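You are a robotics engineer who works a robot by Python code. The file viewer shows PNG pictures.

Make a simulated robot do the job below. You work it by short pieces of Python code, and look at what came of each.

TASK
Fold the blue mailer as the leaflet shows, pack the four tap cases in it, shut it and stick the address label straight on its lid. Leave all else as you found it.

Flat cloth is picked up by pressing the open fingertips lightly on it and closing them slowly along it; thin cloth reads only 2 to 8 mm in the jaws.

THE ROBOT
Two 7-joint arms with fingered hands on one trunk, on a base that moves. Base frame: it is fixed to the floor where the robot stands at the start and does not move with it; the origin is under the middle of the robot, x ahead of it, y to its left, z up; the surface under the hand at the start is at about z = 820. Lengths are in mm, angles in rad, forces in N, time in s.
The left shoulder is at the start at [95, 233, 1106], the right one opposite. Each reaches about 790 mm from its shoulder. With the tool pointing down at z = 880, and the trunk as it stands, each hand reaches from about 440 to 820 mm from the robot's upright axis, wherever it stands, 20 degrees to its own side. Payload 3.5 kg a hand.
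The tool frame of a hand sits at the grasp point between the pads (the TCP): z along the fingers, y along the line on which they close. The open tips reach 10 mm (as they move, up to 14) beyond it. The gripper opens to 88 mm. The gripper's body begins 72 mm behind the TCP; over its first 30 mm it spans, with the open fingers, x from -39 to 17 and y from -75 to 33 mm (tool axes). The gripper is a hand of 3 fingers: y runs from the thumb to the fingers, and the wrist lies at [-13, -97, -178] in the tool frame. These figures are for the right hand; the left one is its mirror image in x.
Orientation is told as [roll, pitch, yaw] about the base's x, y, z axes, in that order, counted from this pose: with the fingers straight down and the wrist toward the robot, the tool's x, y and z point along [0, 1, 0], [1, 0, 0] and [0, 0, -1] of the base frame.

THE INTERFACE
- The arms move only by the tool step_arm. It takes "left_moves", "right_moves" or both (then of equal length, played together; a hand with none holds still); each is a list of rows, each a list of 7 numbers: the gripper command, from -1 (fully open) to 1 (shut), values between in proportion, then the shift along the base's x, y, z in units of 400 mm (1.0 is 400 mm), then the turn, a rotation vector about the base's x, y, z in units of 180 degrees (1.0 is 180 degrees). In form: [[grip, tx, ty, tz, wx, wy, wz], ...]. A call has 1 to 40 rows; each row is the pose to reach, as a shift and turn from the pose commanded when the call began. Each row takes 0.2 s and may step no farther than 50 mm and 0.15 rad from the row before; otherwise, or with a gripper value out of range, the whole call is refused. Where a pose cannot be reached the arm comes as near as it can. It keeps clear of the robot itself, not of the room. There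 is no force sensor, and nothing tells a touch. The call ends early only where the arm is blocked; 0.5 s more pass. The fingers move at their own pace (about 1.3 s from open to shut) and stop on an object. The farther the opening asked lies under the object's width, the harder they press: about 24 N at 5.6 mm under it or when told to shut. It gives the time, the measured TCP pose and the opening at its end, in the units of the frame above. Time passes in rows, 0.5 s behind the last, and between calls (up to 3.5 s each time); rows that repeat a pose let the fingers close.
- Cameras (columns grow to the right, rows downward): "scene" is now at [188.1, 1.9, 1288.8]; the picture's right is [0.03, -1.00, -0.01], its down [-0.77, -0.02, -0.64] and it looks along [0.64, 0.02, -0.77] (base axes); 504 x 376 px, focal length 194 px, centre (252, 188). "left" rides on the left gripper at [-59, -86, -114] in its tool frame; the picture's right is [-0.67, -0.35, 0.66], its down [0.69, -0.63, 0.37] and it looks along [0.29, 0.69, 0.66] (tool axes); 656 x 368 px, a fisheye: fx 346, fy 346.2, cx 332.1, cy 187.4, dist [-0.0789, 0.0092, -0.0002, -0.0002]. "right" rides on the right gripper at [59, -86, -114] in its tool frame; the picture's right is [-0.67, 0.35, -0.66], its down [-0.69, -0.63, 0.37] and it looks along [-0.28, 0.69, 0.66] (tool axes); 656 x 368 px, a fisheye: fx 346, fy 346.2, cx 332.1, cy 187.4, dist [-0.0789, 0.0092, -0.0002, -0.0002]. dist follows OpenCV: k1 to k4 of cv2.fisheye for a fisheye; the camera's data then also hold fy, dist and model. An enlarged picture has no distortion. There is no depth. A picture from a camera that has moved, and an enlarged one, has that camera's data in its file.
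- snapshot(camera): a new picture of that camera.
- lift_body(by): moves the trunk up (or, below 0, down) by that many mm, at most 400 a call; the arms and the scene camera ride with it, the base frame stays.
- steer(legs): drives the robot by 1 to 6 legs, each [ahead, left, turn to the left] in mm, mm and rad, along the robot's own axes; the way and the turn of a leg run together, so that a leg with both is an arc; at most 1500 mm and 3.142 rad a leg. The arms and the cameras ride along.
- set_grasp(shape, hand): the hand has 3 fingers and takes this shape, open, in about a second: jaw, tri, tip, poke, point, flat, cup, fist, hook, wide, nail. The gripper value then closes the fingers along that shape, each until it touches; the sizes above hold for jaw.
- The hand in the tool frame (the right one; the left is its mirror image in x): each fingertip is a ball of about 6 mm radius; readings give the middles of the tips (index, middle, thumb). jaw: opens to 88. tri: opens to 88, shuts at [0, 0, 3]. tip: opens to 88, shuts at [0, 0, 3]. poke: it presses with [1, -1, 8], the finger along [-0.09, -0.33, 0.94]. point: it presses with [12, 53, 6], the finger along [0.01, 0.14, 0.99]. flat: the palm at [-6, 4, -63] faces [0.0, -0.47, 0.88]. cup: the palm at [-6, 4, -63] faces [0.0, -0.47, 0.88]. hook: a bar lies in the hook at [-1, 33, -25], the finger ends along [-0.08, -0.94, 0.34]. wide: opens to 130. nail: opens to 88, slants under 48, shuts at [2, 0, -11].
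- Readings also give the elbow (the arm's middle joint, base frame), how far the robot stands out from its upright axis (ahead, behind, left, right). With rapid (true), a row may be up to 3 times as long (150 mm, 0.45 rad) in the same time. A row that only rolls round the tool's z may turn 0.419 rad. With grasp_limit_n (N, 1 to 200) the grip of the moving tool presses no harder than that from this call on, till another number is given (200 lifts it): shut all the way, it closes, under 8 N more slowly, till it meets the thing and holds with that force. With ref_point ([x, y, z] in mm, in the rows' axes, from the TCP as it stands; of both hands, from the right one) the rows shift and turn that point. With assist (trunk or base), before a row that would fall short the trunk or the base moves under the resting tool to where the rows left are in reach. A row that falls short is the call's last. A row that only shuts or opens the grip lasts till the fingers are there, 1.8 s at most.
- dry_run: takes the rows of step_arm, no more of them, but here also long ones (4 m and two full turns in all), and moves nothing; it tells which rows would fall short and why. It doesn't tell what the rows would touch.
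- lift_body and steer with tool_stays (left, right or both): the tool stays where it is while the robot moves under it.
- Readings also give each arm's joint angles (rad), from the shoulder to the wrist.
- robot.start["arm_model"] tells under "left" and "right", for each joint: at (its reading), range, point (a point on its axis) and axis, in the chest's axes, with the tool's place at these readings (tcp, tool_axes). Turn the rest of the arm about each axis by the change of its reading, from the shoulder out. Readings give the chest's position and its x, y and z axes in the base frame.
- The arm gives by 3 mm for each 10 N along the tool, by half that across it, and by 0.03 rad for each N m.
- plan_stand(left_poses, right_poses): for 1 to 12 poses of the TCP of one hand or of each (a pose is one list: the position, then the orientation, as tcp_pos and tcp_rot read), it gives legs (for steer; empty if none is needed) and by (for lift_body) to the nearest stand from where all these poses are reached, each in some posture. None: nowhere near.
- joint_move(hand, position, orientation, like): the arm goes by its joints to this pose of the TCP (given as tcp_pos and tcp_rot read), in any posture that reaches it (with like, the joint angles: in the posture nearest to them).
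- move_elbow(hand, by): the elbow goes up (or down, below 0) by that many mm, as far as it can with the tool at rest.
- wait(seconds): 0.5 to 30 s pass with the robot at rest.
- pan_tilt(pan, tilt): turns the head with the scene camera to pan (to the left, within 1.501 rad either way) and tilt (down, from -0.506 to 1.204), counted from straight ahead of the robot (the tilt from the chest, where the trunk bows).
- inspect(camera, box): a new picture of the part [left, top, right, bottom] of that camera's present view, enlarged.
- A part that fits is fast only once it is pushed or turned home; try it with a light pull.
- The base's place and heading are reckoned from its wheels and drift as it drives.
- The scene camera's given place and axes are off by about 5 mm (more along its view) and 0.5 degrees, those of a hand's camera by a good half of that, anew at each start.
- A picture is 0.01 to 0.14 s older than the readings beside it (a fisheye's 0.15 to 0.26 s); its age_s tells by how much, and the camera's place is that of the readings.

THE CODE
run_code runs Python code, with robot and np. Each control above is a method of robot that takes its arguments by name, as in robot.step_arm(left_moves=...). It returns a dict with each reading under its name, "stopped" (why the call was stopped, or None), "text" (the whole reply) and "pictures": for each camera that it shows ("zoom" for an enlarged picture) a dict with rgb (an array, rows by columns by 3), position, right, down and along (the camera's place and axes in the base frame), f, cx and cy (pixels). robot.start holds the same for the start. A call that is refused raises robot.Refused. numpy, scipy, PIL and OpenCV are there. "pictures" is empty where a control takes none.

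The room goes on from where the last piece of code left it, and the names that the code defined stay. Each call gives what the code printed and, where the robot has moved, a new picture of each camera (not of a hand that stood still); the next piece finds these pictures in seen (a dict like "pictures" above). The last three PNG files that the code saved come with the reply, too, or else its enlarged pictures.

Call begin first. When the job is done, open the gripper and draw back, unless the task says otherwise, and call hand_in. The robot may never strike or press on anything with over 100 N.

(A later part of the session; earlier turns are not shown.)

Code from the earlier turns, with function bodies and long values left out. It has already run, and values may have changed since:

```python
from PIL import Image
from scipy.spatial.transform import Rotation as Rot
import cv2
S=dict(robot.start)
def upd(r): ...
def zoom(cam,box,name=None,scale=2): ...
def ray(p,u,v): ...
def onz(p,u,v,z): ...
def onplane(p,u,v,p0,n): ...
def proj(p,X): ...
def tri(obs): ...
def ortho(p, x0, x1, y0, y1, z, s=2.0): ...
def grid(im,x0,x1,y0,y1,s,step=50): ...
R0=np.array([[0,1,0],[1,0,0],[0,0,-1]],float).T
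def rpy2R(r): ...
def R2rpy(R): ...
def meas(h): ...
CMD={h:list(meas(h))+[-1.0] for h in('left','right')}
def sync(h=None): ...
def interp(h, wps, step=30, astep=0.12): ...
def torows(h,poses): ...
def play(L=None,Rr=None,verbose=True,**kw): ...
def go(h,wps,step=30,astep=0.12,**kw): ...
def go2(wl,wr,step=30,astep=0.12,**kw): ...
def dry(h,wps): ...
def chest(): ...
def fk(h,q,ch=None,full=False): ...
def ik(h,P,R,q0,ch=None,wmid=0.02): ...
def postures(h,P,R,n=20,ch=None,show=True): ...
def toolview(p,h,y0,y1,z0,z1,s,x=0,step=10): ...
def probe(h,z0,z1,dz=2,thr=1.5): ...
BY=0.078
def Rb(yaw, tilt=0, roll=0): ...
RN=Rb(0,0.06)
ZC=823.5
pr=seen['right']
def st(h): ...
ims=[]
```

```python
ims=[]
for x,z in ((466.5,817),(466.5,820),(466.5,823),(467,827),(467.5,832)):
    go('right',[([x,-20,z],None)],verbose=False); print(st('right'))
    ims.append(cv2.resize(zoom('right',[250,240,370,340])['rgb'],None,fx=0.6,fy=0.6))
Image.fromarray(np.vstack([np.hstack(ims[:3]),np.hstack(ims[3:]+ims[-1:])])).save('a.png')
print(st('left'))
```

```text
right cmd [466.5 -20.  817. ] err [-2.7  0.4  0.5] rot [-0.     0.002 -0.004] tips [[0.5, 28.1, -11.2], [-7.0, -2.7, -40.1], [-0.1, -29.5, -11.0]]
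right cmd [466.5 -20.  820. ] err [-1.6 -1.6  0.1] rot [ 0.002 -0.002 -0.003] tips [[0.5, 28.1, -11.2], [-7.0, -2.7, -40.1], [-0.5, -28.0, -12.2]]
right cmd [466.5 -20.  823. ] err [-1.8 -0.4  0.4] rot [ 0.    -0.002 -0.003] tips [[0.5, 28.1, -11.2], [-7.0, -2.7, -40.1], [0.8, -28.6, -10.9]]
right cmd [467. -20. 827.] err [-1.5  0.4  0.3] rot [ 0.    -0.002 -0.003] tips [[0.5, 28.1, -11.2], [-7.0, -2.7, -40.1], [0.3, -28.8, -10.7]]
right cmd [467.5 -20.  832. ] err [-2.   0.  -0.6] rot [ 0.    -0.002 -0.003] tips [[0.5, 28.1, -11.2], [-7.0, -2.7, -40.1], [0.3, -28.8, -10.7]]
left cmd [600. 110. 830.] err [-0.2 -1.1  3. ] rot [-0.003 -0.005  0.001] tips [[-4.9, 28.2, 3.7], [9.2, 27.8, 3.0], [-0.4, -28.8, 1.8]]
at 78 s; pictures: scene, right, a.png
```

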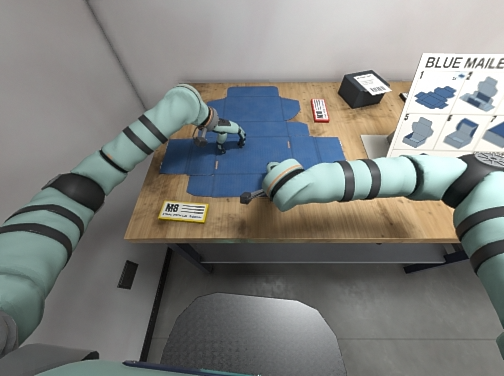

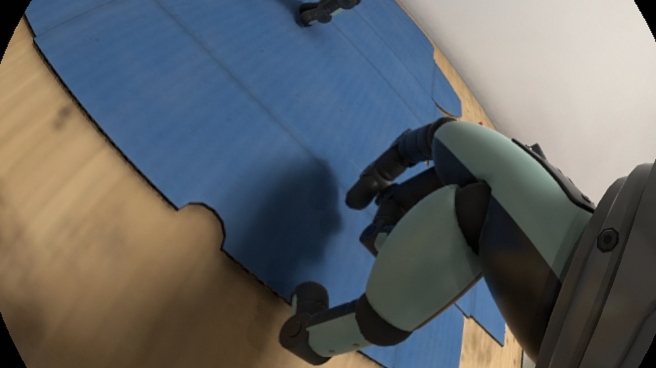

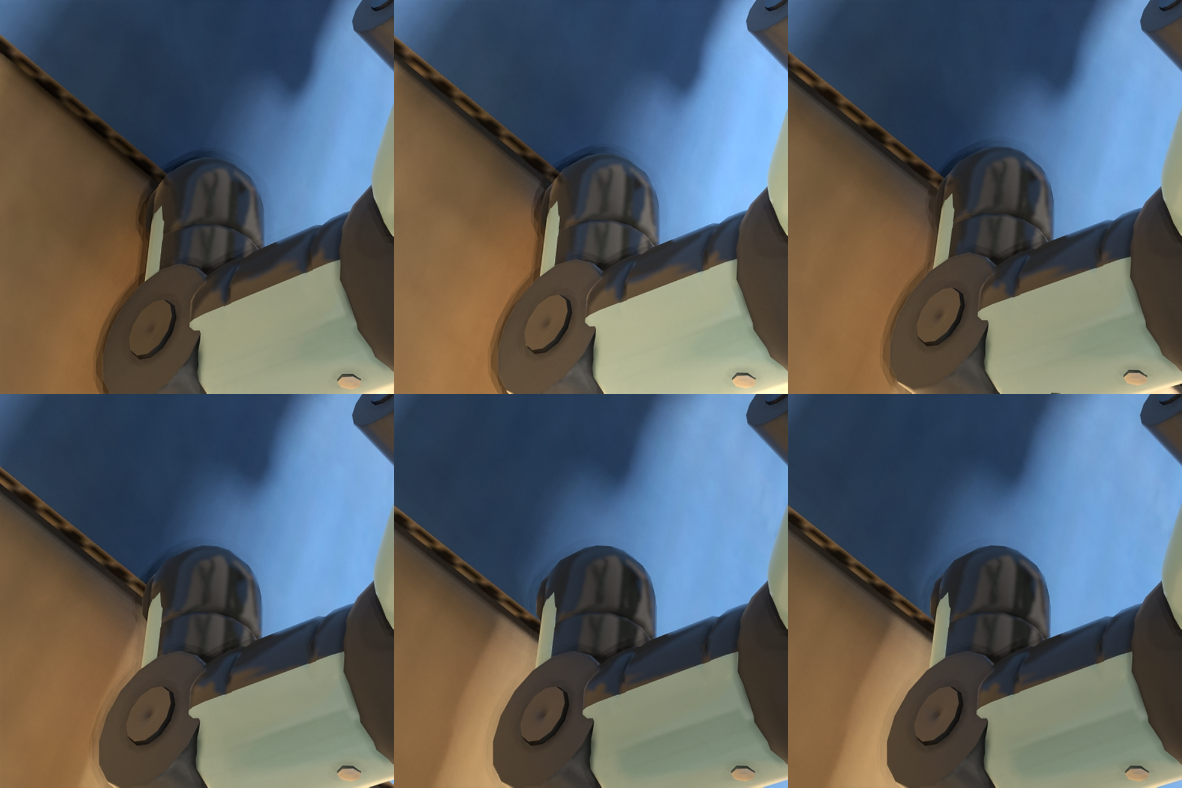

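```python
RN=Rb(0,0.03)
go('right',[([458,-20,830],RN),([458,-20,816],RN)],step=8); print(st('right'))
ims=[]
for x in (463,465.5,467.5,469.5,471):
    go('right',[([x,-20,816],None)],verbose=False); print(st('right'))
    ims.append(cv2.resize(zoom('right',[265,270,335,330])['rgb'],None,fx=0.6,fy=0.6))
Image.fromarray(np.vstack([np.hstack(ims[:3]),np.hstack(ims[3:]+ims[-1:])])).save('a.png')
print(st('left'))
```

```text
right at [457.  -20.2 817.5] err [-1.  -0.2  1.5] rot err [-0.    -0.009 -0.004] w 44.8
right cmd [458. -20. 816.] err [-1.  -0.2  1.5] rot [-0.    -0.009 -0.004] tips [[0.5, 28.1, -11.2], [-7.0, -2.7, -40.1], [0.3, -28.8, -10.7]]
right cmd [463. -20. 816.] err [-0.1 -0.4  0.2] rot [-0.    -0.01  -0.003] tips [[1.5, 25.9, -10.9], [-7.0, -2.7, -40.1], [0.3, -28.8, -10.7]]
right cmd [465.5 -20.  816. ] err [-0.1  0.3  1.6] rot [-0.    -0.01  -0.003] tips [[0.2, 27.5, -11.2], [-7.0, -2.7, -40.1], [0.3, -28.8, -10.7]]
right cmd [467.5 -20.  816. ] err [-1.1  0.   1.5] rot [-0.    -0.009 -0.003] tips [[-0.4, 29.1, -10.7], [-7.0, -2.7, -40.1], [0.9, -29.5, -11.0]]
right cmd [469.5 -20.  816. ] err [-1.9 -0.1  2.4] rot [-0.    -0.01  -0.003] tips [[-0.4, 28.5, -9.6], [-7.0, -2.7, -40.1], [0.3, -28.6, -10.8]]
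right cmd [471. -20. 816.] err [-3.1  0.2  1.9] rot [-0.001 -0.006 -0.003] tips [[0.4, 25.0, -11.3], [-6.5, -3.7, -41.6], [-0.5, -26.9, -11.7]]
left cmd [600. 110. 830.] err [-1.  -0.9  2.5] rot [-0.008 -0.005  0.001] tips [[-4.3, 28.5, 3.5], [8.3, 27.9, 3.4], [0.1, -27.8, 1.9]]
at 82 s; pictures: scene, right, a.png
```

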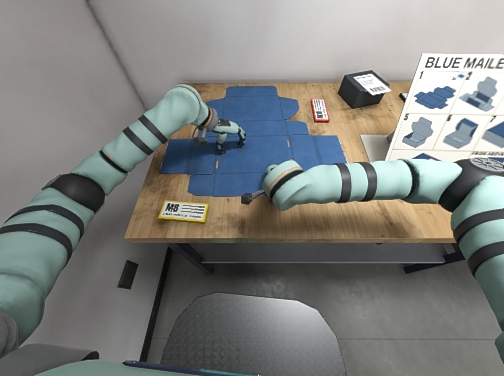

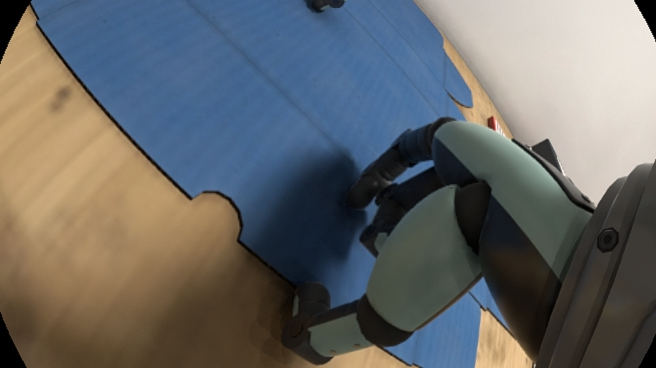

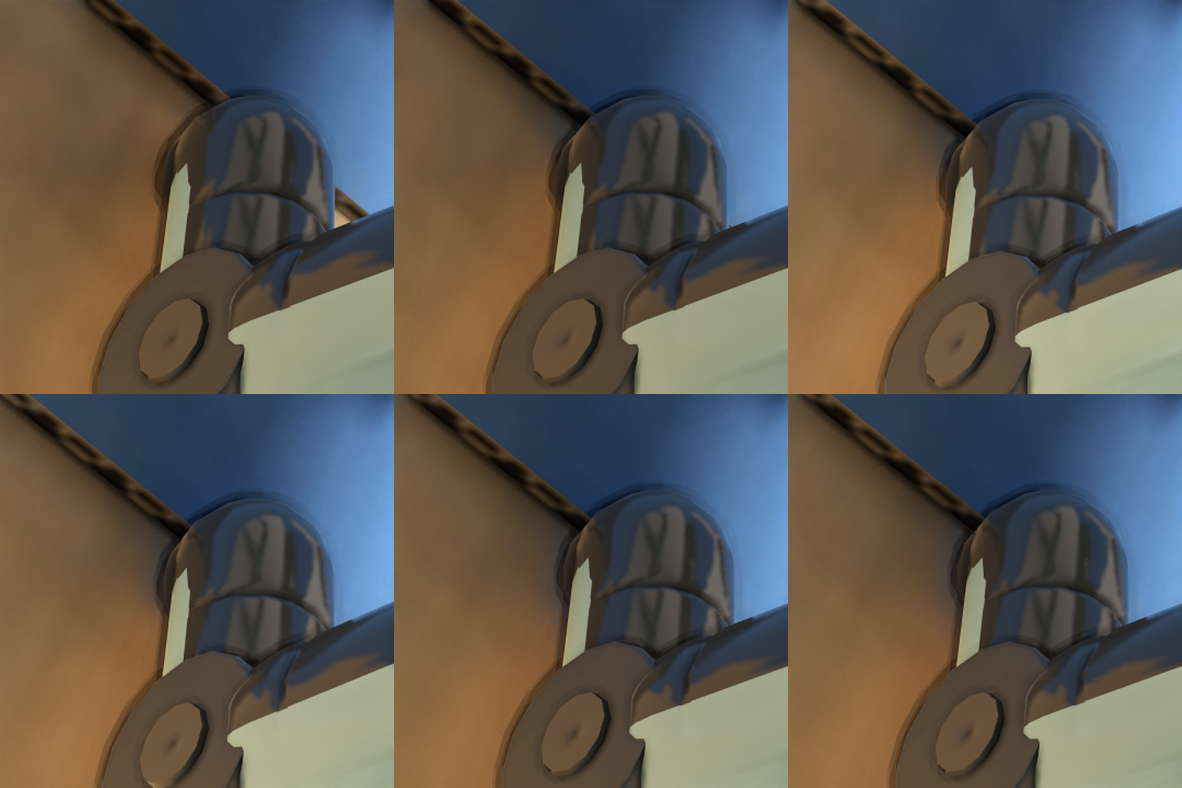

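```python
ims=[]
go('left',[([600,110,828.5],None)],verbose=False)
for x,z in ((471.5,819),(472,821),(472.5,824),(473,828),(474,833)):
    go('right',[([x,-20,z],None)],verbose=False); print(st('right'))
    ims.append(cv2.resize(zoom('right',[265,270,335,330])['rgb'],None,fx=0.6,fy=0.6))
Image.fromarray(np.vstack([np.hstack(ims[:3]),np.hstack(ims[3:]+ims[-1:])])).save('a.png')
print(st('left'))
```

```text
right cmd [471.5 -20.  819. ] err [-1.3 -0.2  0.1] rot [ 0.    -0.006 -0.003] tips [[-0.8, 28.0, -11.2], [-6.9, -3.0, -40.4], [0.1, -28.2, -11.4]]
right cmd [472. -20. 821.] err [-1.3 -1.1  0.5] rot [ 0.    -0.006 -0.003] tips [[-0.8, 28.0, -11.2], [-6.9, -3.0, -40.4], [0.6, -29.1, -10.8]]
right cmd [472.5 -20.  824. ] err [-2.2 -1.3  1. ] rot [ 0.    -0.006 -0.003] tips [[-0.8, 28.0, -11.2], [-6.9, -3.0, -40.4], [0.6, -29.1, -10.8]]
right cmd [473. -20. 828.] err [-1.6 -2.   0.5] rot [ 0.    -0.006 -0.005] tips [[-0.8, 28.0, -11.2], [-6.9, -3.0, -40.4], [0.6, -29.1, -10.8]]
right cmd [474. -20. 833.] err [-1.5 -1.1  2. ] rot [ 0.001 -0.01  -0.003] tips [[-0.8, 28.0, -11.2], [-6.9, -3.0, -40.4], [0.6, -29.1, -10.8]]
left cmd [600.  110.  828.5] err [-0.5 -1.   4.2] rot [-0.002 -0.001  0.   ] tips [[-4.6, 27.9, 3.7], [8.3, 27.9, 3.4], [0.1, -29.0, 3.1]]
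at 87 s; pictures: scene, right, a.png
```

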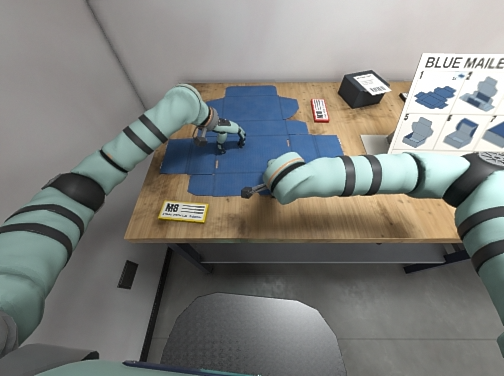

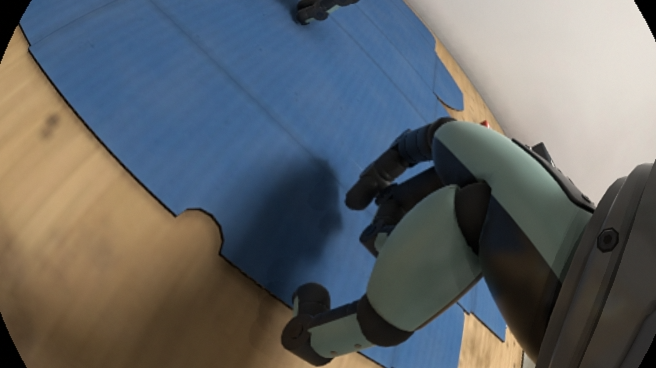

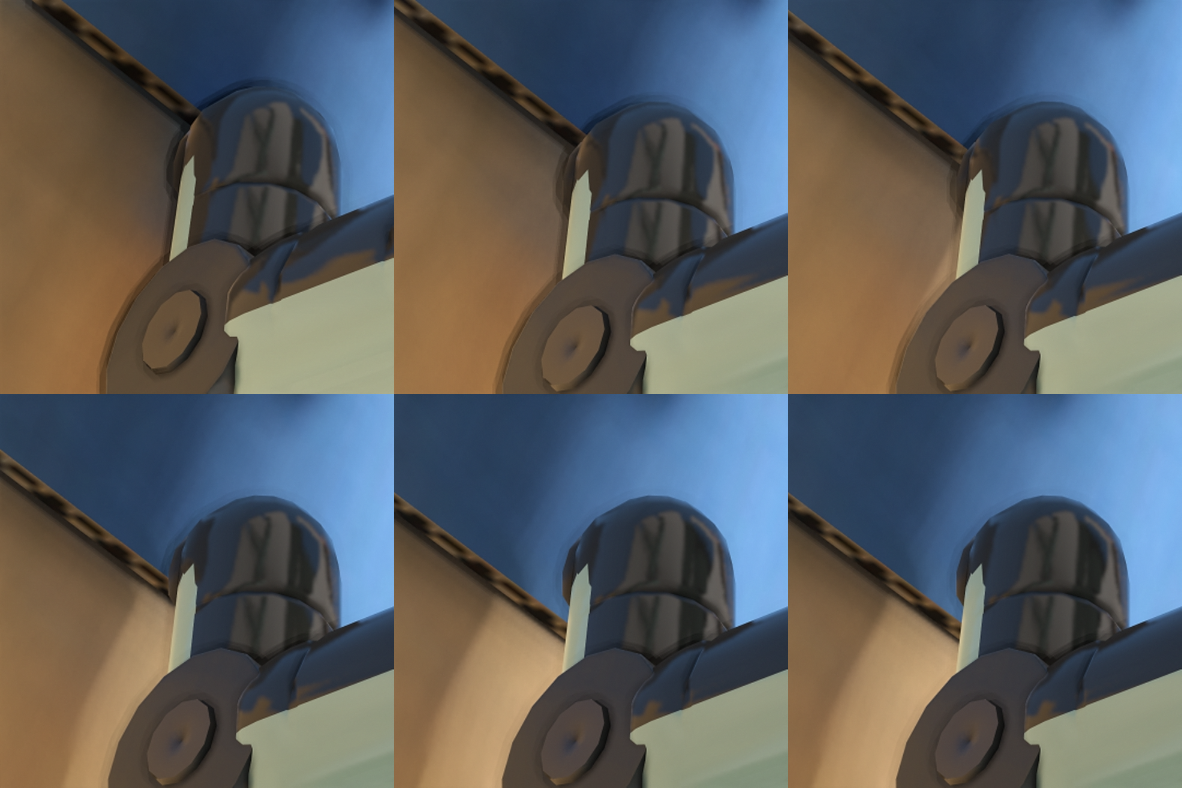

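```python
go('right',[([455,-40,900],RN)],verbose=False)
RL=Rb(-np.pi/2+0.25)
dry('left',[([610,30,850],RL)])
go('left',[([600,110,860],None),([610,30,860],RL,-1.0)])
ps=robot.snapshot(camera='scene')['pictures']['scene']
pr=robot.snapshot(camera='right')['pictures']['right']
pl=robot.snapshot(camera='left')['pictures']['left']
A=(400,700,-130,200)
Image.fromarray(np.hstack([grid(ortho(p,*A,ZC,2.2),*A,2.2,20) for p in (pr,pl)])).save('a.png')
```

```text
every row is in reach
left fingertips at the last pose, as now bent (base frame): [[615.0, 1.0, 847.0], [628.0, 6.0, 847.0], [601.0, 57.0, 848.0]]
left at [611.3  32.1 857.6] err [ 1.3  2.1 -2.4] rot err [0.    0.002 0.003] w 81.9
at 89 s; pictures: scene, right, left, a.png
```

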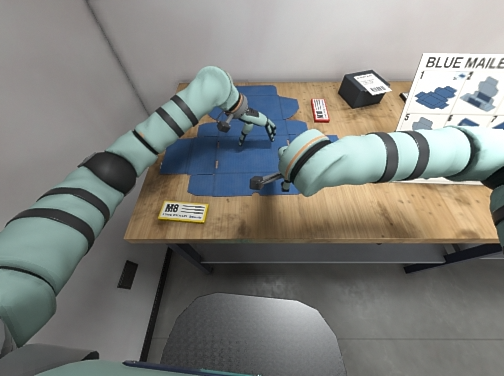

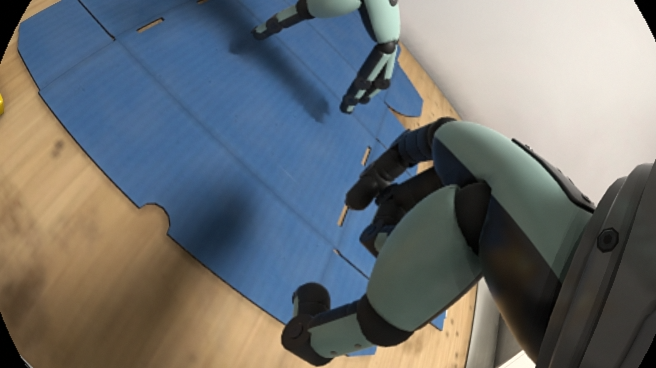

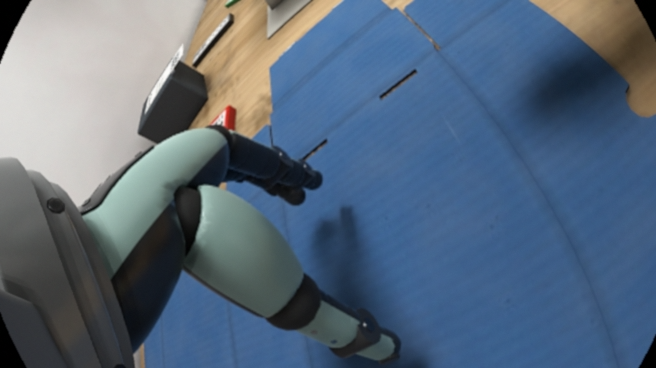

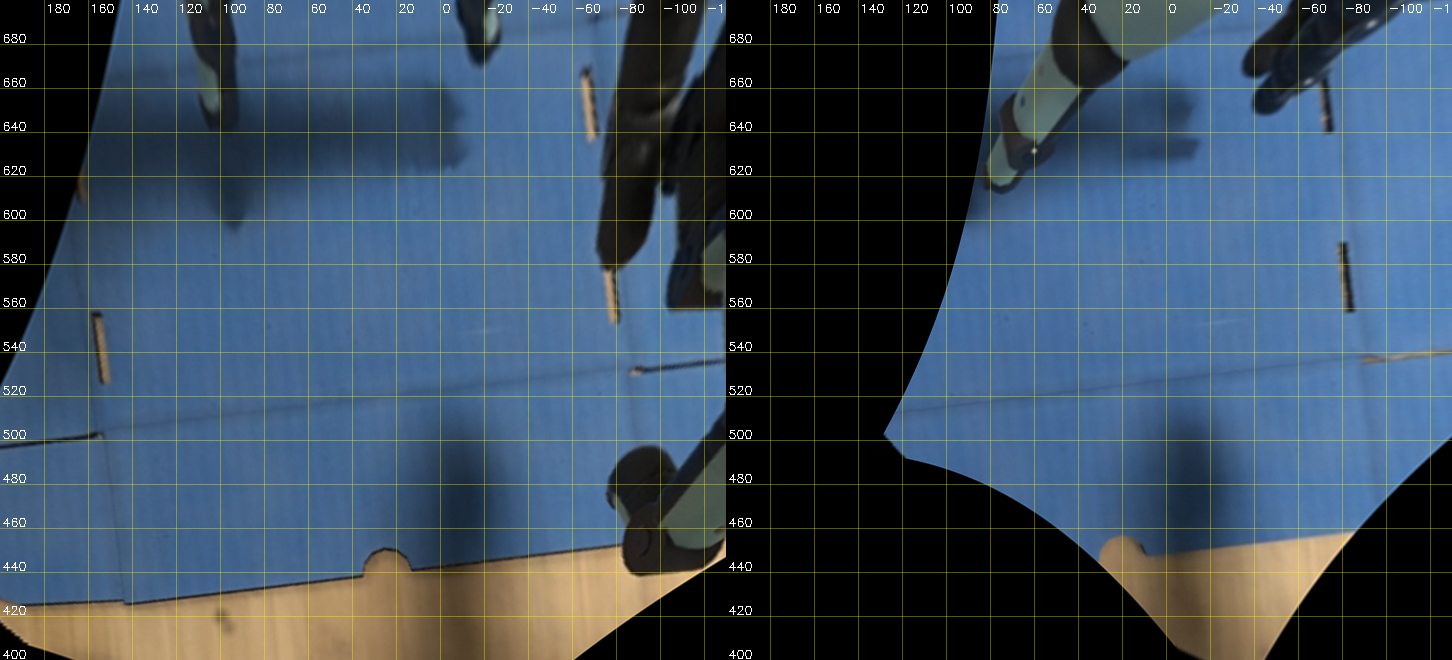

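```python
import time
BY=0.122
sync('left')
go('left',[([612,15,845],Rb(-np.pi/2+0.2)),([612,15,826],None)],step=8); print(st('left'))
RN=Rb(0,0.05)
U=np.array([np.cos(BY),np.sin(BY),0]);V=np.array([-np.sin(BY),np.cos(BY),0]);Z=np.array([0,0,1.])
E=np.array([444.,-8,0])  # edge as the right camera sees it
go('right',[(E+22*U+835*Z,RN)],step=20); sync('right')
go('right',[(E+22*U+818*Z,RN)],step=6); print(st('right'))
ims=[]
for d in (27,29,31,33,35):
    go('right',[(E+d*U+817.5*Z,None)],verbose=False); print(d,st('right'))
    ims.append(cv2.resize(zoom('right',[265,270,335,330])['rgb'],None,fx=0.6,fy=0.6))
Image.fromarray(np.vstack([np.hstack(ims[:3]),np.hstack(ims[3:]+ims[-1:])])).save('a.png')
print(st('left'))
```

```text
left at [610.8  13.5 830.7] err [-1.2 -1.5  4.7] rot err [-0.007 -0.004  0.001] w 81.3
left cmd [612.  15. 826.] err [-1.2 -1.5  4.7] rot [-0.007 -0.004  0.001] tips [[-5.1, 48.2, 3.3], [10.0, 49.6, 2.2], [-0.1, -49.6, 1.0]]
right at [466.   -4.9 835.2] err [0.2 0.4 0.2] rot err [ 0.003 -0.003 -0.002] w 44.3
right at [463.9  -6.7 819.7] err [-1.9 -1.4  1.7] rot err [ 0.003 -0.003 -0.002] w 44.3
right cmd [465.8  -5.3 818. ] err [-1.9 -1.4  1.7] rot [ 0.003 -0.003 -0.002] tips [[-0.8, 28.0, -11.2], [-6.9, -3.0, -40.4], [0.6, -29.1, -10.8]]
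27 right cmd [470.8  -4.7 817.5] err [-1.1 -1.9  1.1] rot [ 0.003 -0.003 -0.002] tips [[-0.8, 28.0, -11.2], [-6.9, -3.0, -40.4], [0.6, -29.1, -10.8]]
29 right cmd [472.8  -4.5 817.5] err [-2.8 -2.   1.3] rot [ 0.003 -0.003 -0.002] tips [[-0.8, 28.0, -11.2], [-6.9, -3.0, -40.4], [0.6, -29.1, -10.8]]
31 right cmd [474.8  -4.2 817.5] err [-1.8 -0.5  0.3] rot [ 0.003 -0.003 -0.002] tips [[-0.8, 28.0, -11.2], [-6.9, -3.0, -40.4], [0.7, -28.9, -11.3]]
33 right cmd [476.8  -4.  817.5] err [-5.  -0.1  1.6] rot [ 0.003 -0.003 -0.002] tips [[-0.8, 28.0, -11.2], [-6.9, -3.0, -40.4], [1.0, -27.8, -11.3]]
35 right cmd [478.7  -3.7 817.5] err [-3.8  0.4 -0.2] rot [ 0.005 -0.002 -0.002] tips [[-0.8, 28.0, -11.2], [-6.9, -3.0, -40.4], [0.0, -28.0, -11.8]]
left cmd [612.  15. 826.] err [-0.9 -2.   4.6] rot [-0.009 -0.006  0.001] tips [[-5.1, 48.2, 3.3], [9.8, 49.4, 3.6], [-0.1, -49.6, 1.0]]
at 100 s; pictures: scene, right, left, a.png
```

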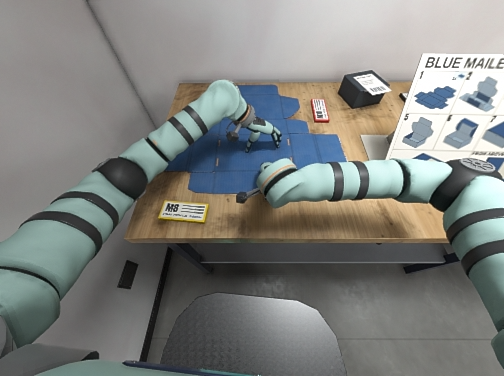

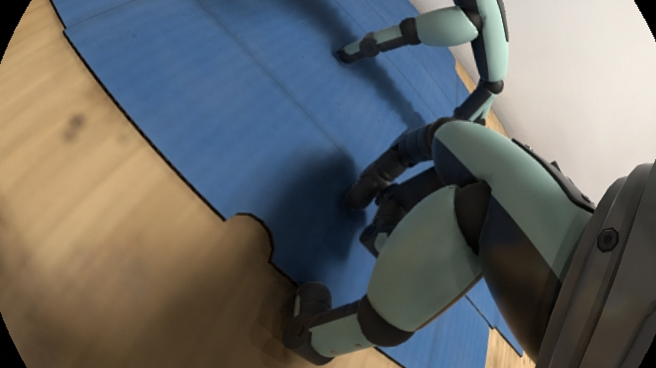

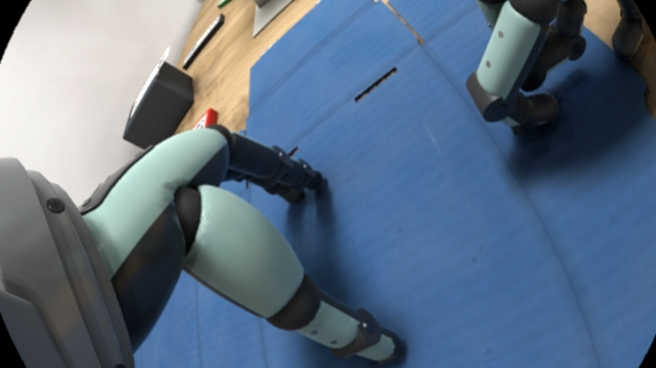

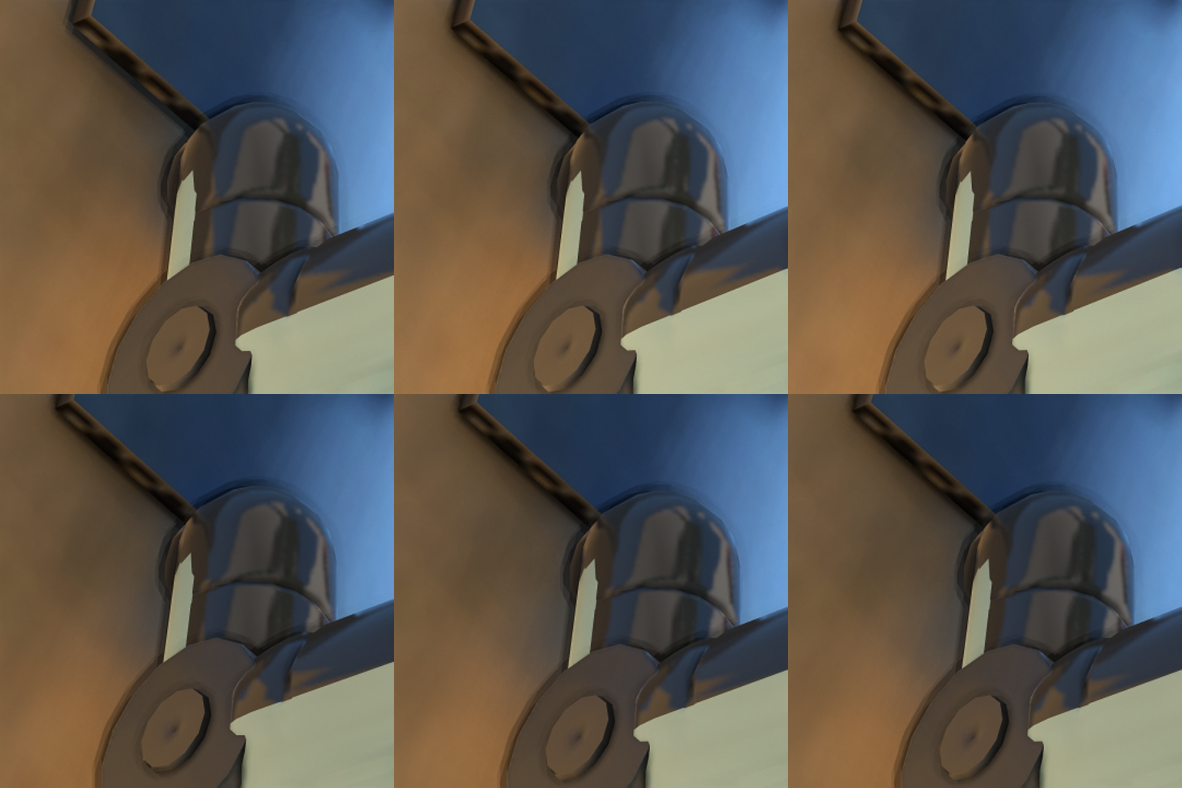

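```python
P0=CMD['right'][0].copy()
def arc(th,L=78.): return P0+U*(L*(1-np.cos(th)))+Z*(L*np.sin(th))
wps=[(arc(t)+U*min(1.5,t*10),None) for t in np.radians([1,2,3.5,5,7,9,11])]
go('right',wps); print(st('left'))
zoom('right',[230,230,370,350],'a.png',1)
zoom('left',[520,0,656,130],'b.png',1)
```

```text
right at [480.1  -4.2 832. ] err [-1.6 -0.8 -0.4] rot err [ 0.003 -0.003 -0.002] w 44.0
left cmd [612.  15. 826.] err [-1.8 -3.8  6.1] rot [-0.01  -0.007  0.001] tips [[-5.1, 48.2, 3.3], [8.5, 48.3, 3.1], [-0.1, -49.6, 1.0]]
at 104 s; pictures: scene, right, a.png, b.png
```

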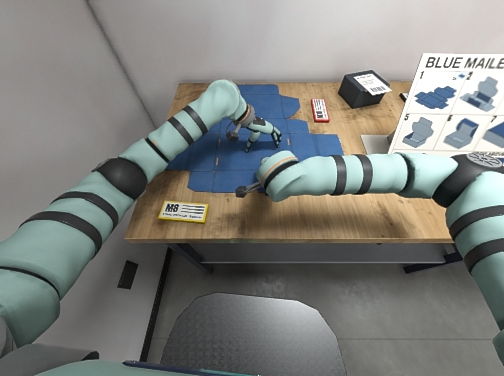

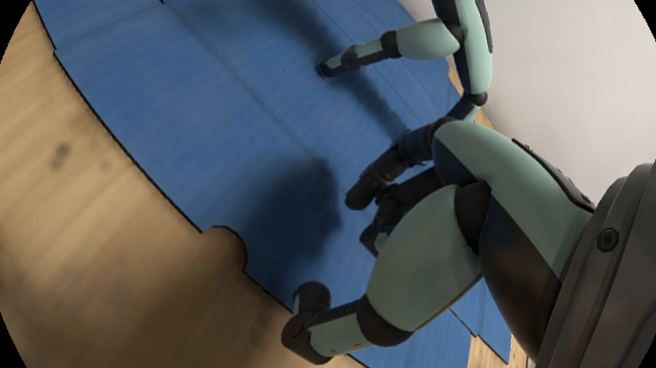

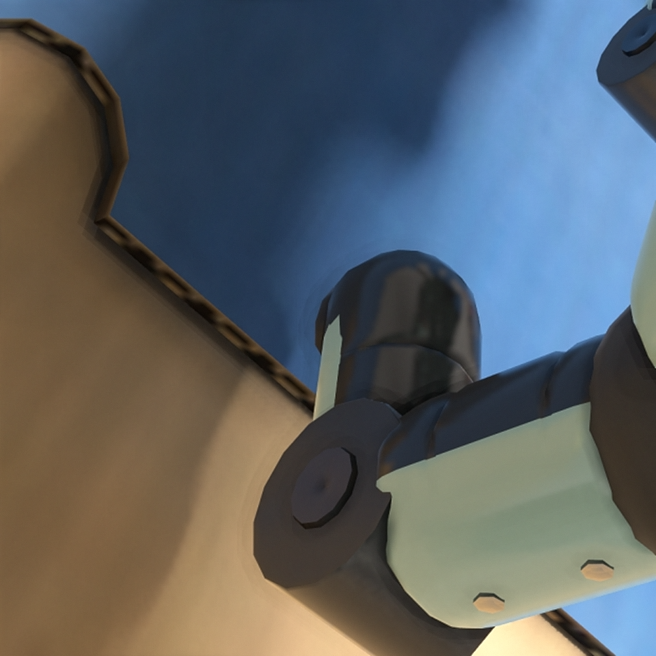

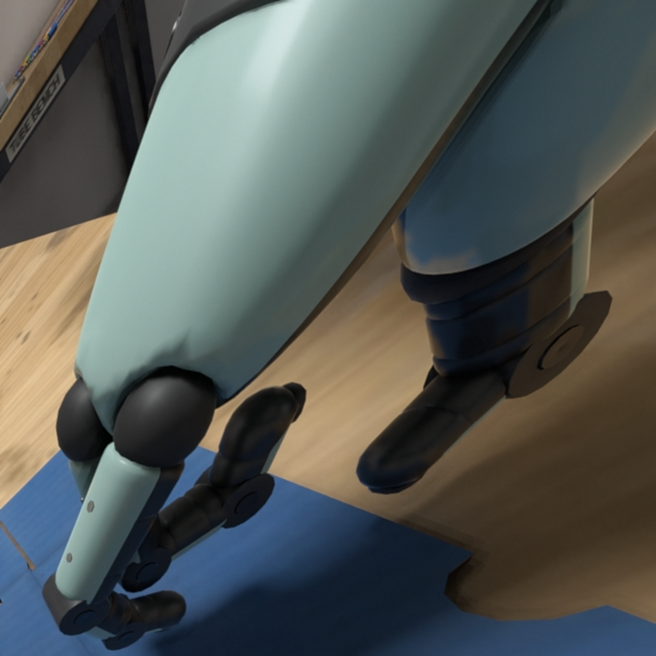

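```python
RN=Rb(0,-0.01)
E2=E+3*U
go('right',[(E2+18*U+830*Z,RN),(E2+18*U+819*Z,RN)],step=8); print(st('right'))
go('right',[(E2+18*U+815*Z,RN)],step=2); print(st('right'))
ims=[];ims2=[]
for d in (22,24,26,28):
    go('right',[(E2+d*U+815*Z,None)],verbose=False); print(d,st('right'))
    ims.append(cv2.resize(zoom('right',[265,270,335,330])['rgb'],None,fx=0.5,fy=0.5))
    ims2.append(cv2.resize(zoom('left',[590,30,656,96])['rgb'],None,fx=0.5,fy=0.5))
Image.fromarray(np.vstack([np.hstack(ims),np.hstack(ims2)])).save('a.png')
print(st('left'))
```

```text
right at [464.5  -6.5 818.5] err [-0.3 -1.1 -0.5] rot err [-0.003 -0.     0.   ] w 44.0
right cmd [464.8  -5.4 819. ] err [-0.3 -1.1 -0.5] rot [-0.003 -0.     0.   ] tips [[-0.8, 28.0, -11.2], [-6.9, -3.0, -40.4], [0.0, -28.0, -11.8]]
right at [464.7  -6.5 818.4] err [-0.1 -1.1  3.4] rot err [-0.001 -0.004  0.   ] w 43.5
right cmd [464.8  -5.4 815. ] err [-0.1 -1.1  3.4] rot [-0.001 -0.004  0.   ] tips [[0.2, 27.4, -11.0], [-6.9, -3.0, -40.4], [0.0, -28.0, -11.8]]
22 right cmd [468.8  -5.  815. ] err [-1.9 -0.6  3.6] rot [-0.001 -0.004  0.   ] tips [[0.8, 26.2, -10.5], [-6.9, -3.0, -40.4], [0.0, -28.0, -11.8]]
24 right cmd [470.8  -4.7 815. ] err [-2.8 -0.7  4.2] rot [-0.001 -0.006  0.   ] tips [[-0.3, 27.6, -9.4], [-6.9, -3.0, -40.4], [0.0, -28.0, -11.8]]
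26 right cmd [472.8  -4.5 815. ] err [-2.6 -0.3  5.2] rot [-0.001 -0.006  0.   ] tips [[-0.3, 27.6, -9.4], [-6.9, -3.0, -40.4], [0.0, -28.0, -11.8]]
28 right cmd [474.8  -4.2 815. ] err [-1.8 -0.3  4. ] rot [-0.001 -0.006  0.   ] tips [[0.0, 28.7, -11.4], [-6.9, -3.0, -40.4], [0.0, -28.0, -11.8]]
left cmd [612.  15. 826.] err [-1.5 -1.4  5.7] rot [-0.01  -0.005  0.005] tips [[-5.1, 48.2, 3.3], [8.5, 50.0, 3.1], [-0.1, -49.6, 1.0]]
at 112 s; pictures: scene, right, a.png
```

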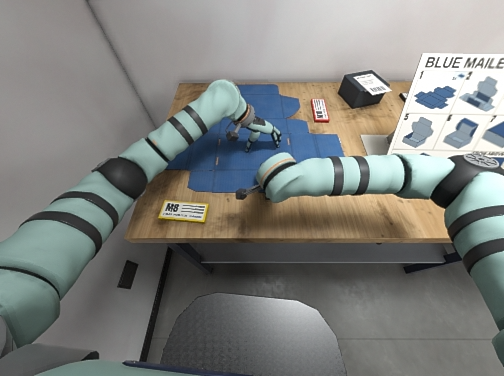

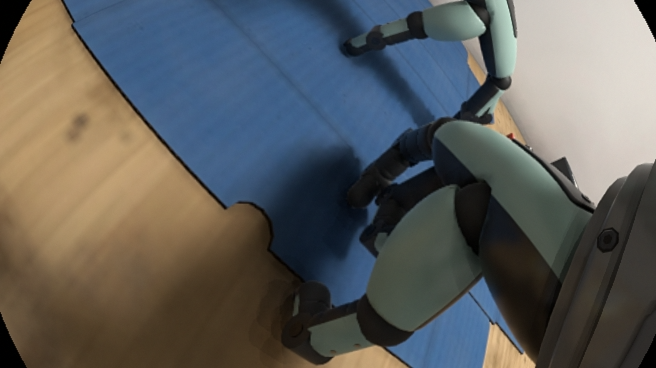

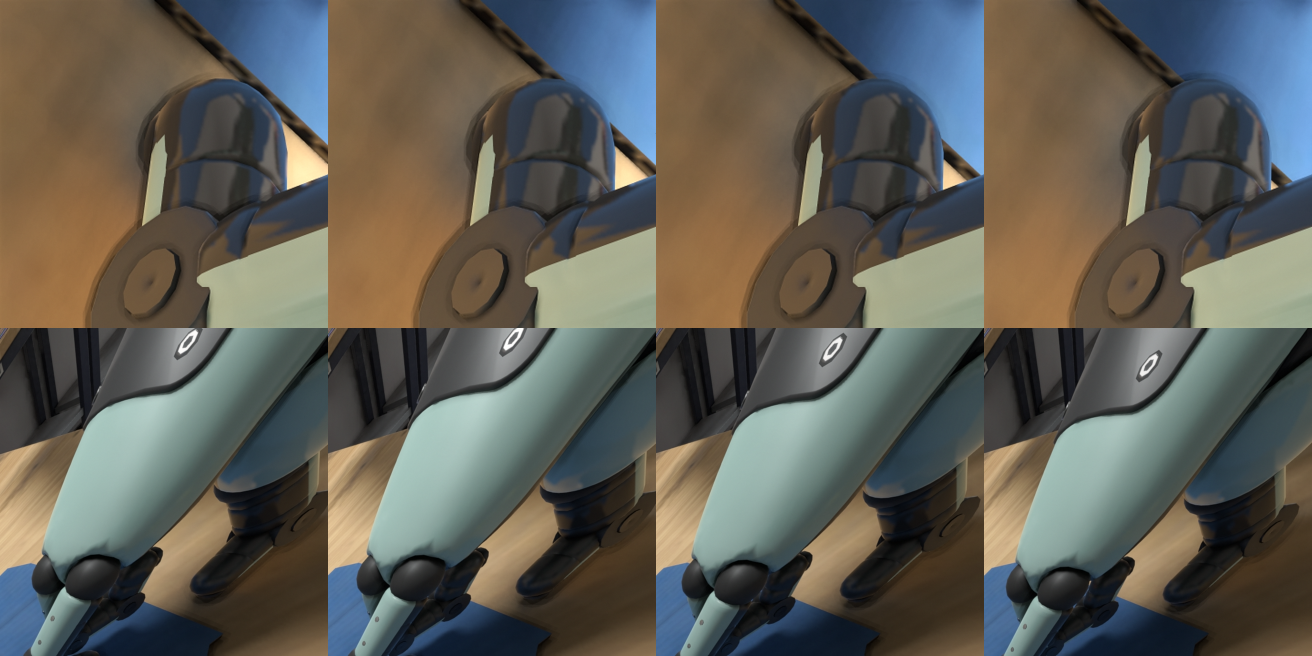

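```python
go('right',[(E2+18*U+900*Z,RN)],step=20,verbose=False)
go('left',[([612,15,870],None),([560,230,1050],Rb(-1.2))],step=30,verbose=False)
ps=robot.snapshot(camera='scene')['pictures']['scene']
pl=robot.snapshot(camera='left')['pictures']['left']
pz=zoom('scene',[150,125,270,215])
A=(380,700,50,380)
Image.fromarray(np.hstack([grid(ortho(p,*A,ZC,2.0),*A,2.0,20) for p in (pz,pl)])).save('a.png')
```

```text
at 119 s; pictures: scene, right, left, a.png
```

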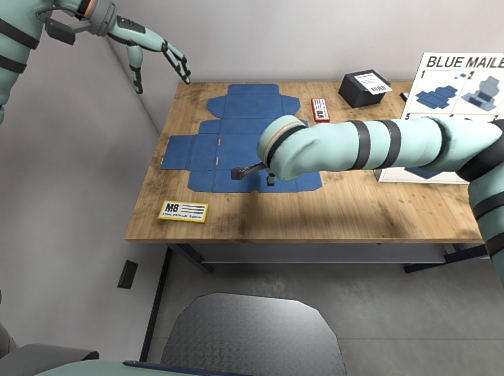

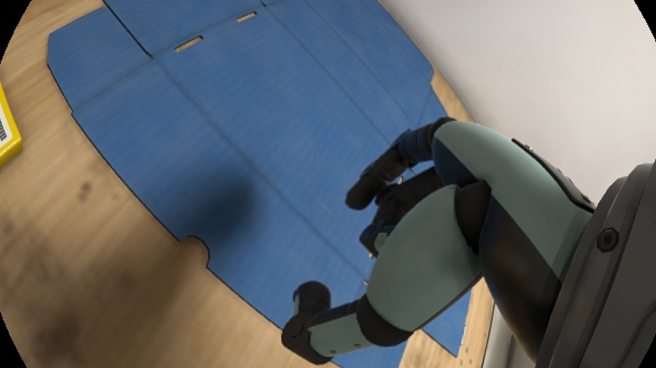

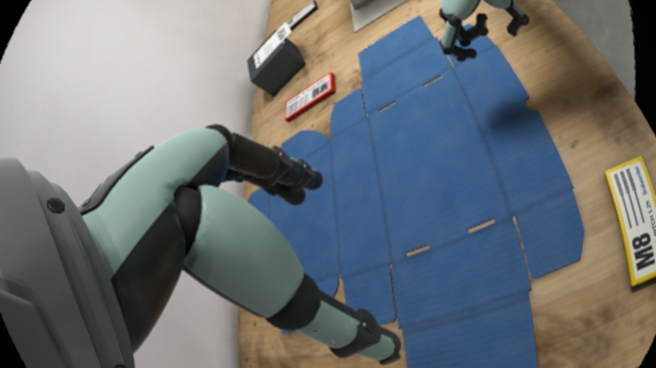

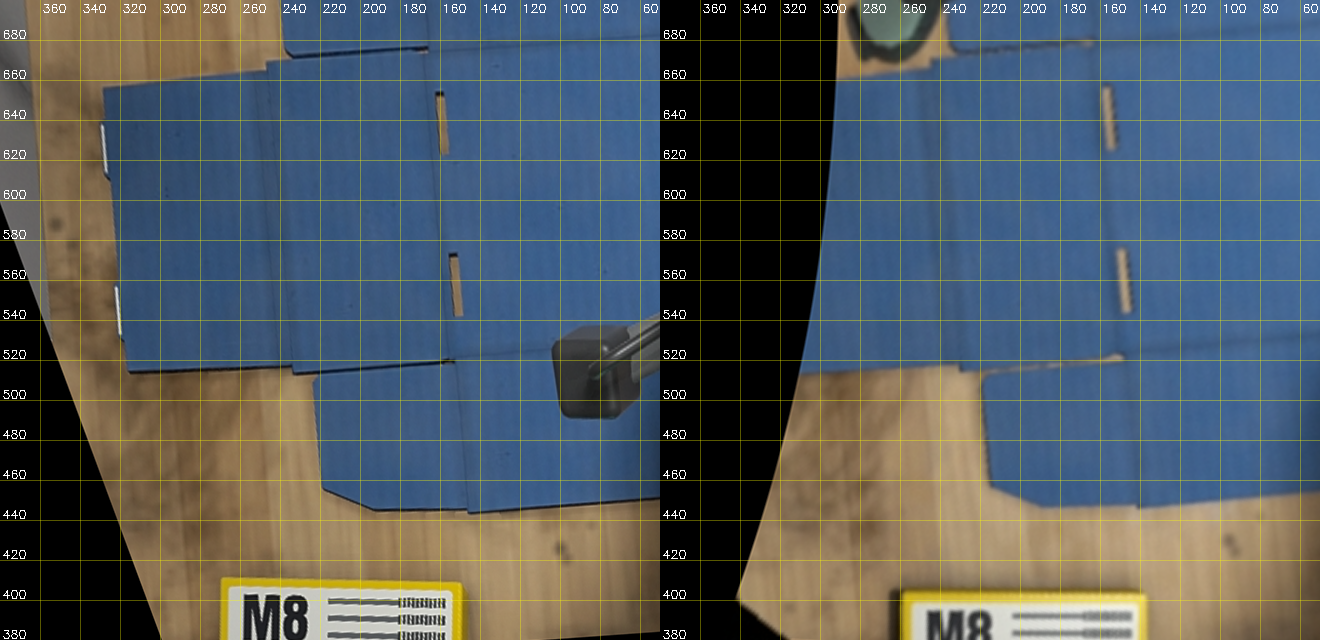

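```python
BY=0.093
U=np.array([np.cos(BY),np.sin(BY),0]);V=np.array([-np.sin(BY),np.cos(BY),0])
go('left',[([600,300,1080],Rb(-1.3))],verbose=False)
RN=Rb(np.pi/2,-0.09)
E=np.array([480.,219,0])
t=dry('right',[(E-12*V+880*Z,RN),(E-12*V+820*Z,RN)])
if 'every row' in t:
    go('right',[(E-12*V+880*Z,RN),(E-12*V+835*Z,RN)],step=30,astep=0.14); sync('right')
    go('right',[(E-12*V+826*Z,RN)])
    probe('right',823,814,dz=1.5,thr=1.6)
```

```text
every row is in reach
right fingertips at the last pose, as now bent (base frame): [[477.0, 235.0, 828.0], [486.0, 207.0, 860.0], [482.0, 179.0, 834.0]]
right at [479.6 205.9 834.9] err [-1.5 -1.2 -0.1] rot err [ 0.001 -0.003  0.004] w 44.1
right at [481.5 206.5 825.3] err [ 0.4 -0.6 -0.7] rot err [-0.002  0.001 -0.007] w 44.1
823.0 [482.8, 206.4, 822.8] -0.2 [0. 0. 0.] [0.001, 0.09, 1.657]
821.5 [482.7, 206.6, 821.6] 0.1 [0. 0. 0.] [0.001, 0.09, 1.657]
820.0 [482.4, 206.3, 819.6] -0.4 [0. 0. 0.] [0.003, 0.09, 1.657]
818.5 [481.3, 207.9, 818.6] 0.1 [0. 0. 0.] [0.001, 0.09, 1.657]
817.0 [480.9, 208.1, 818.3] 1.3 [0. 0. 0.] [0.001, 0.09, 1.657]
815.5 [482.3, 208.0, 817.8] 2.3 [0. 0. 0.] [0.002, 0.089, 1.659]
at 130 s; pictures: scene, right, left
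```

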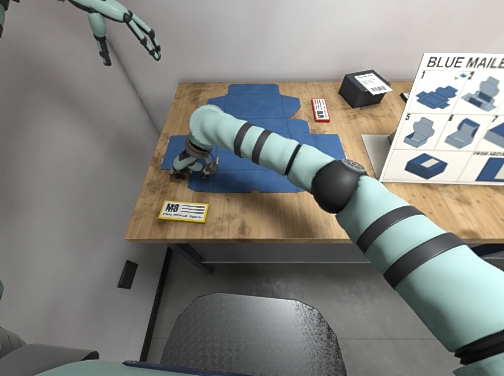

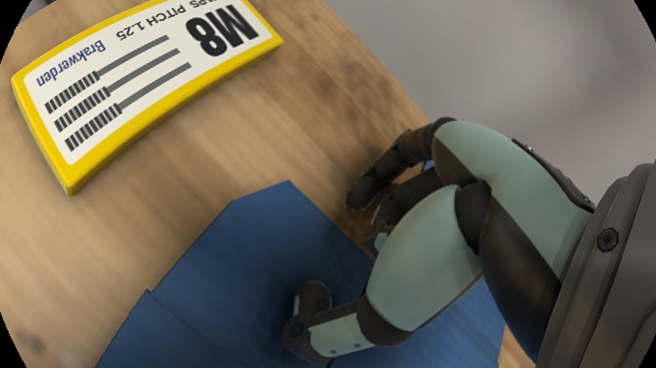

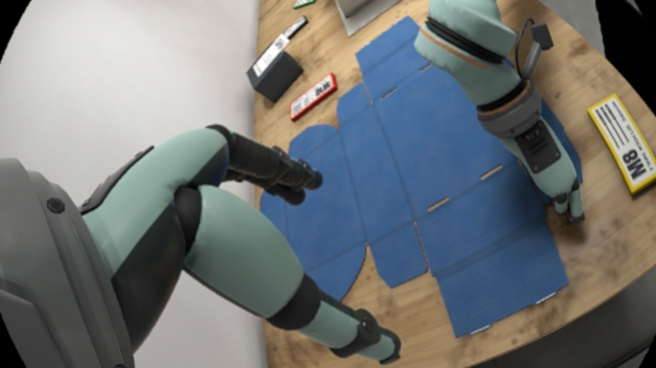

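```python
ims=[];ims2=[]
for d in (18,21,24,27):
    go('right',[(E-d*V+816.5*Z,None)],verbose=False); print(d,st('right'))
    ims.append(cv2.resize(zoom('right',[310,165,390,245])['rgb'],None,fx=0.5,fy=0.5))
    ims2.append(cv2.resize(zoom('left',[540,175,600,235])['rgb'],None,fx=0.5,fy=0.5))
Image.fromarray(np.vstack([np.hstack(ims),np.hstack(ims2)])).save('a.png')
```

```text
18 right cmd [481.7 201.1 816.5] err [ 0.4 -0.2  1.4] rot [ 0.003 -0.001 -0.005] tips [[-0.3, 27.9, -10.4], [-6.9, -3.0, -40.4], [0.0, -28.0, -11.8]]
21 right cmd [482.  198.1 816.5] err [-0.4  0.1  2.3] rot [ 0.003 -0.001 -0.005] tips [[-0.3, 27.9, -10.4], [-6.9, -3.0, -40.4], [0.0, -28.0, -11.8]]
24 right cmd [482.2 195.1 816.5] err [0.5 0.1 1.7] rot [ 0.     0.    -0.006] tips [[-0.8, 27.0, -11.5], [-6.9, -3.0, -40.4], [0.0, -28.0, -11.8]]
27 right cmd [482.5 192.1 816.5] err [0.9 2.1 1.6] rot [-0.     0.    -0.004] tips [[0.4, 29.3, -11.5], [-6.9, -3.0, -40.4], [0.0, -28.0, -11.8]]
at 135 s; pictures: scene, right, a.png
```

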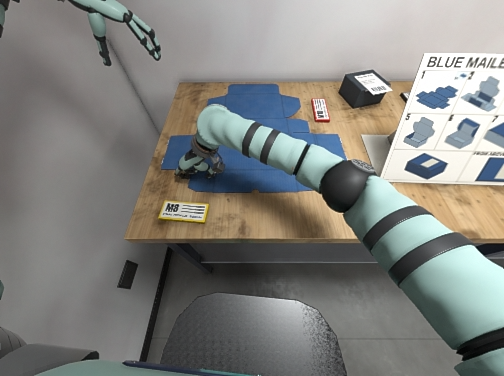

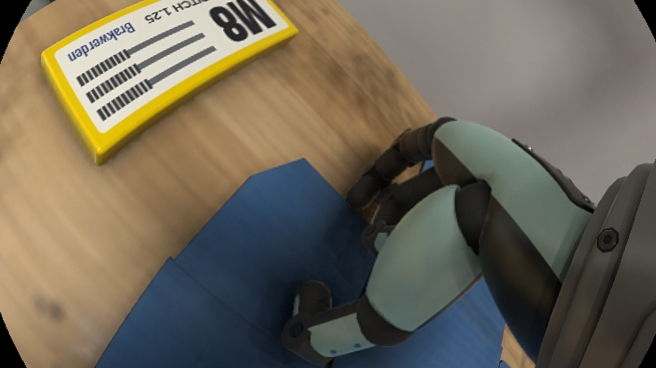

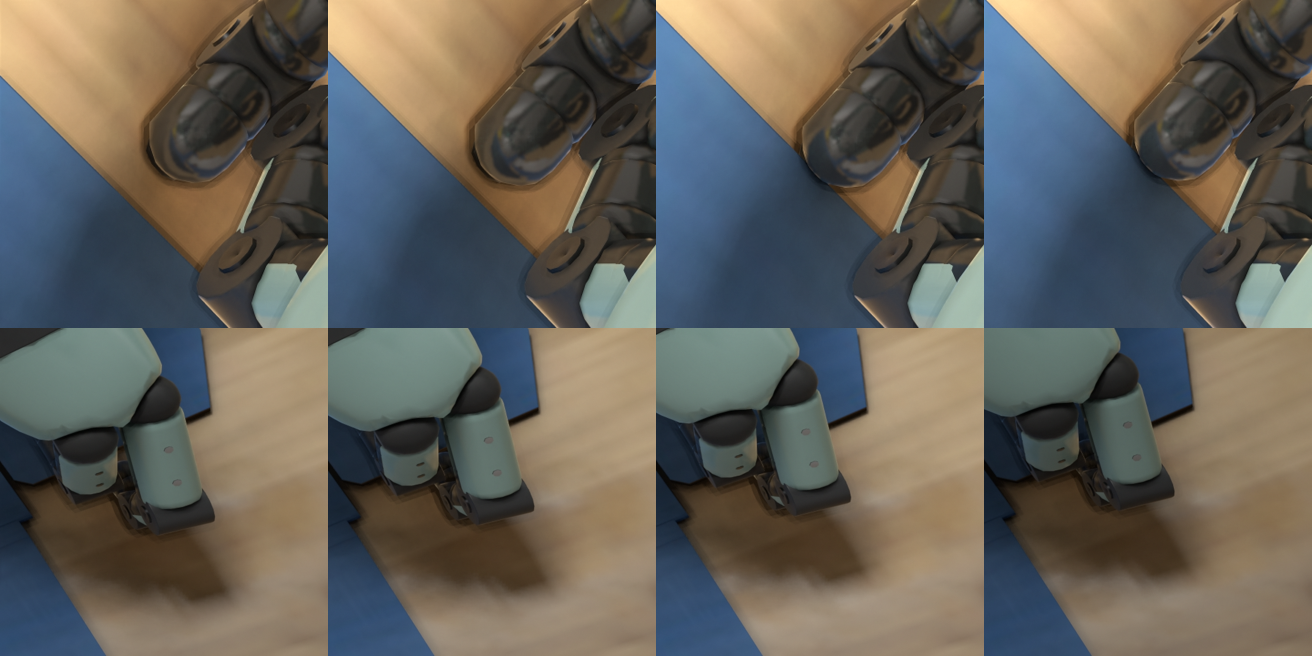

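```python
ims=[];ims2=[]
for d,z in ((29,816.5),(31,816.5),(31.5,821),(32.5,827)):
    go('right',[(E-d*V+z*Z,None)],verbose=False); print(d,st('right'))
    ims.append(cv2.resize(zoom('right',[310,165,390,245])['rgb'],None,fx=0.5,fy=0.5))
    ims2.append(cv2.resize(zoom('left',[540,155,600,215])['rgb'],None,fx=0.5,fy=0.5))
Image.fromarray(np.vstack([np.hstack(ims),np.hstack(ims2)])).save('a.png')
```

```text
29 right cmd [482.7 190.1 816.5] err [1.4 1.1 2.9] rot [ 0.002  0.    -0.006] tips [[0.0, 28.5, -10.1], [-6.9, -3.0, -40.4], [0.0, -28.0, -11.8]]
31 right cmd [482.9 188.1 816.5] err [ 0.8 -0.5  1.8] rot [ 0.002  0.    -0.006] tips [[0.8, 28.6, -10.8], [-6.9, -3.0, -40.4], [0.0, -28.0, -11.8]]
31.5 right cmd [482.9 187.6 821. ] err [-1.1 -0.1  0.4] rot [-0.001 -0.    -0.006] tips [[-0.6, 26.7, -9.9], [-6.9, -3.0, -40.4], [0.0, -28.0, -11.8]]
32.5 right cmd [483.  186.6 827. ] err [-0.1  0.5 -1. ] rot [-0.001 -0.    -0.006] tips [[0.0, 27.4, -10.7], [-6.9, -3.0, -40.4], [0.0, -28.0, -11.8]]
at 141 s; pictures: scene, right, a.png
```

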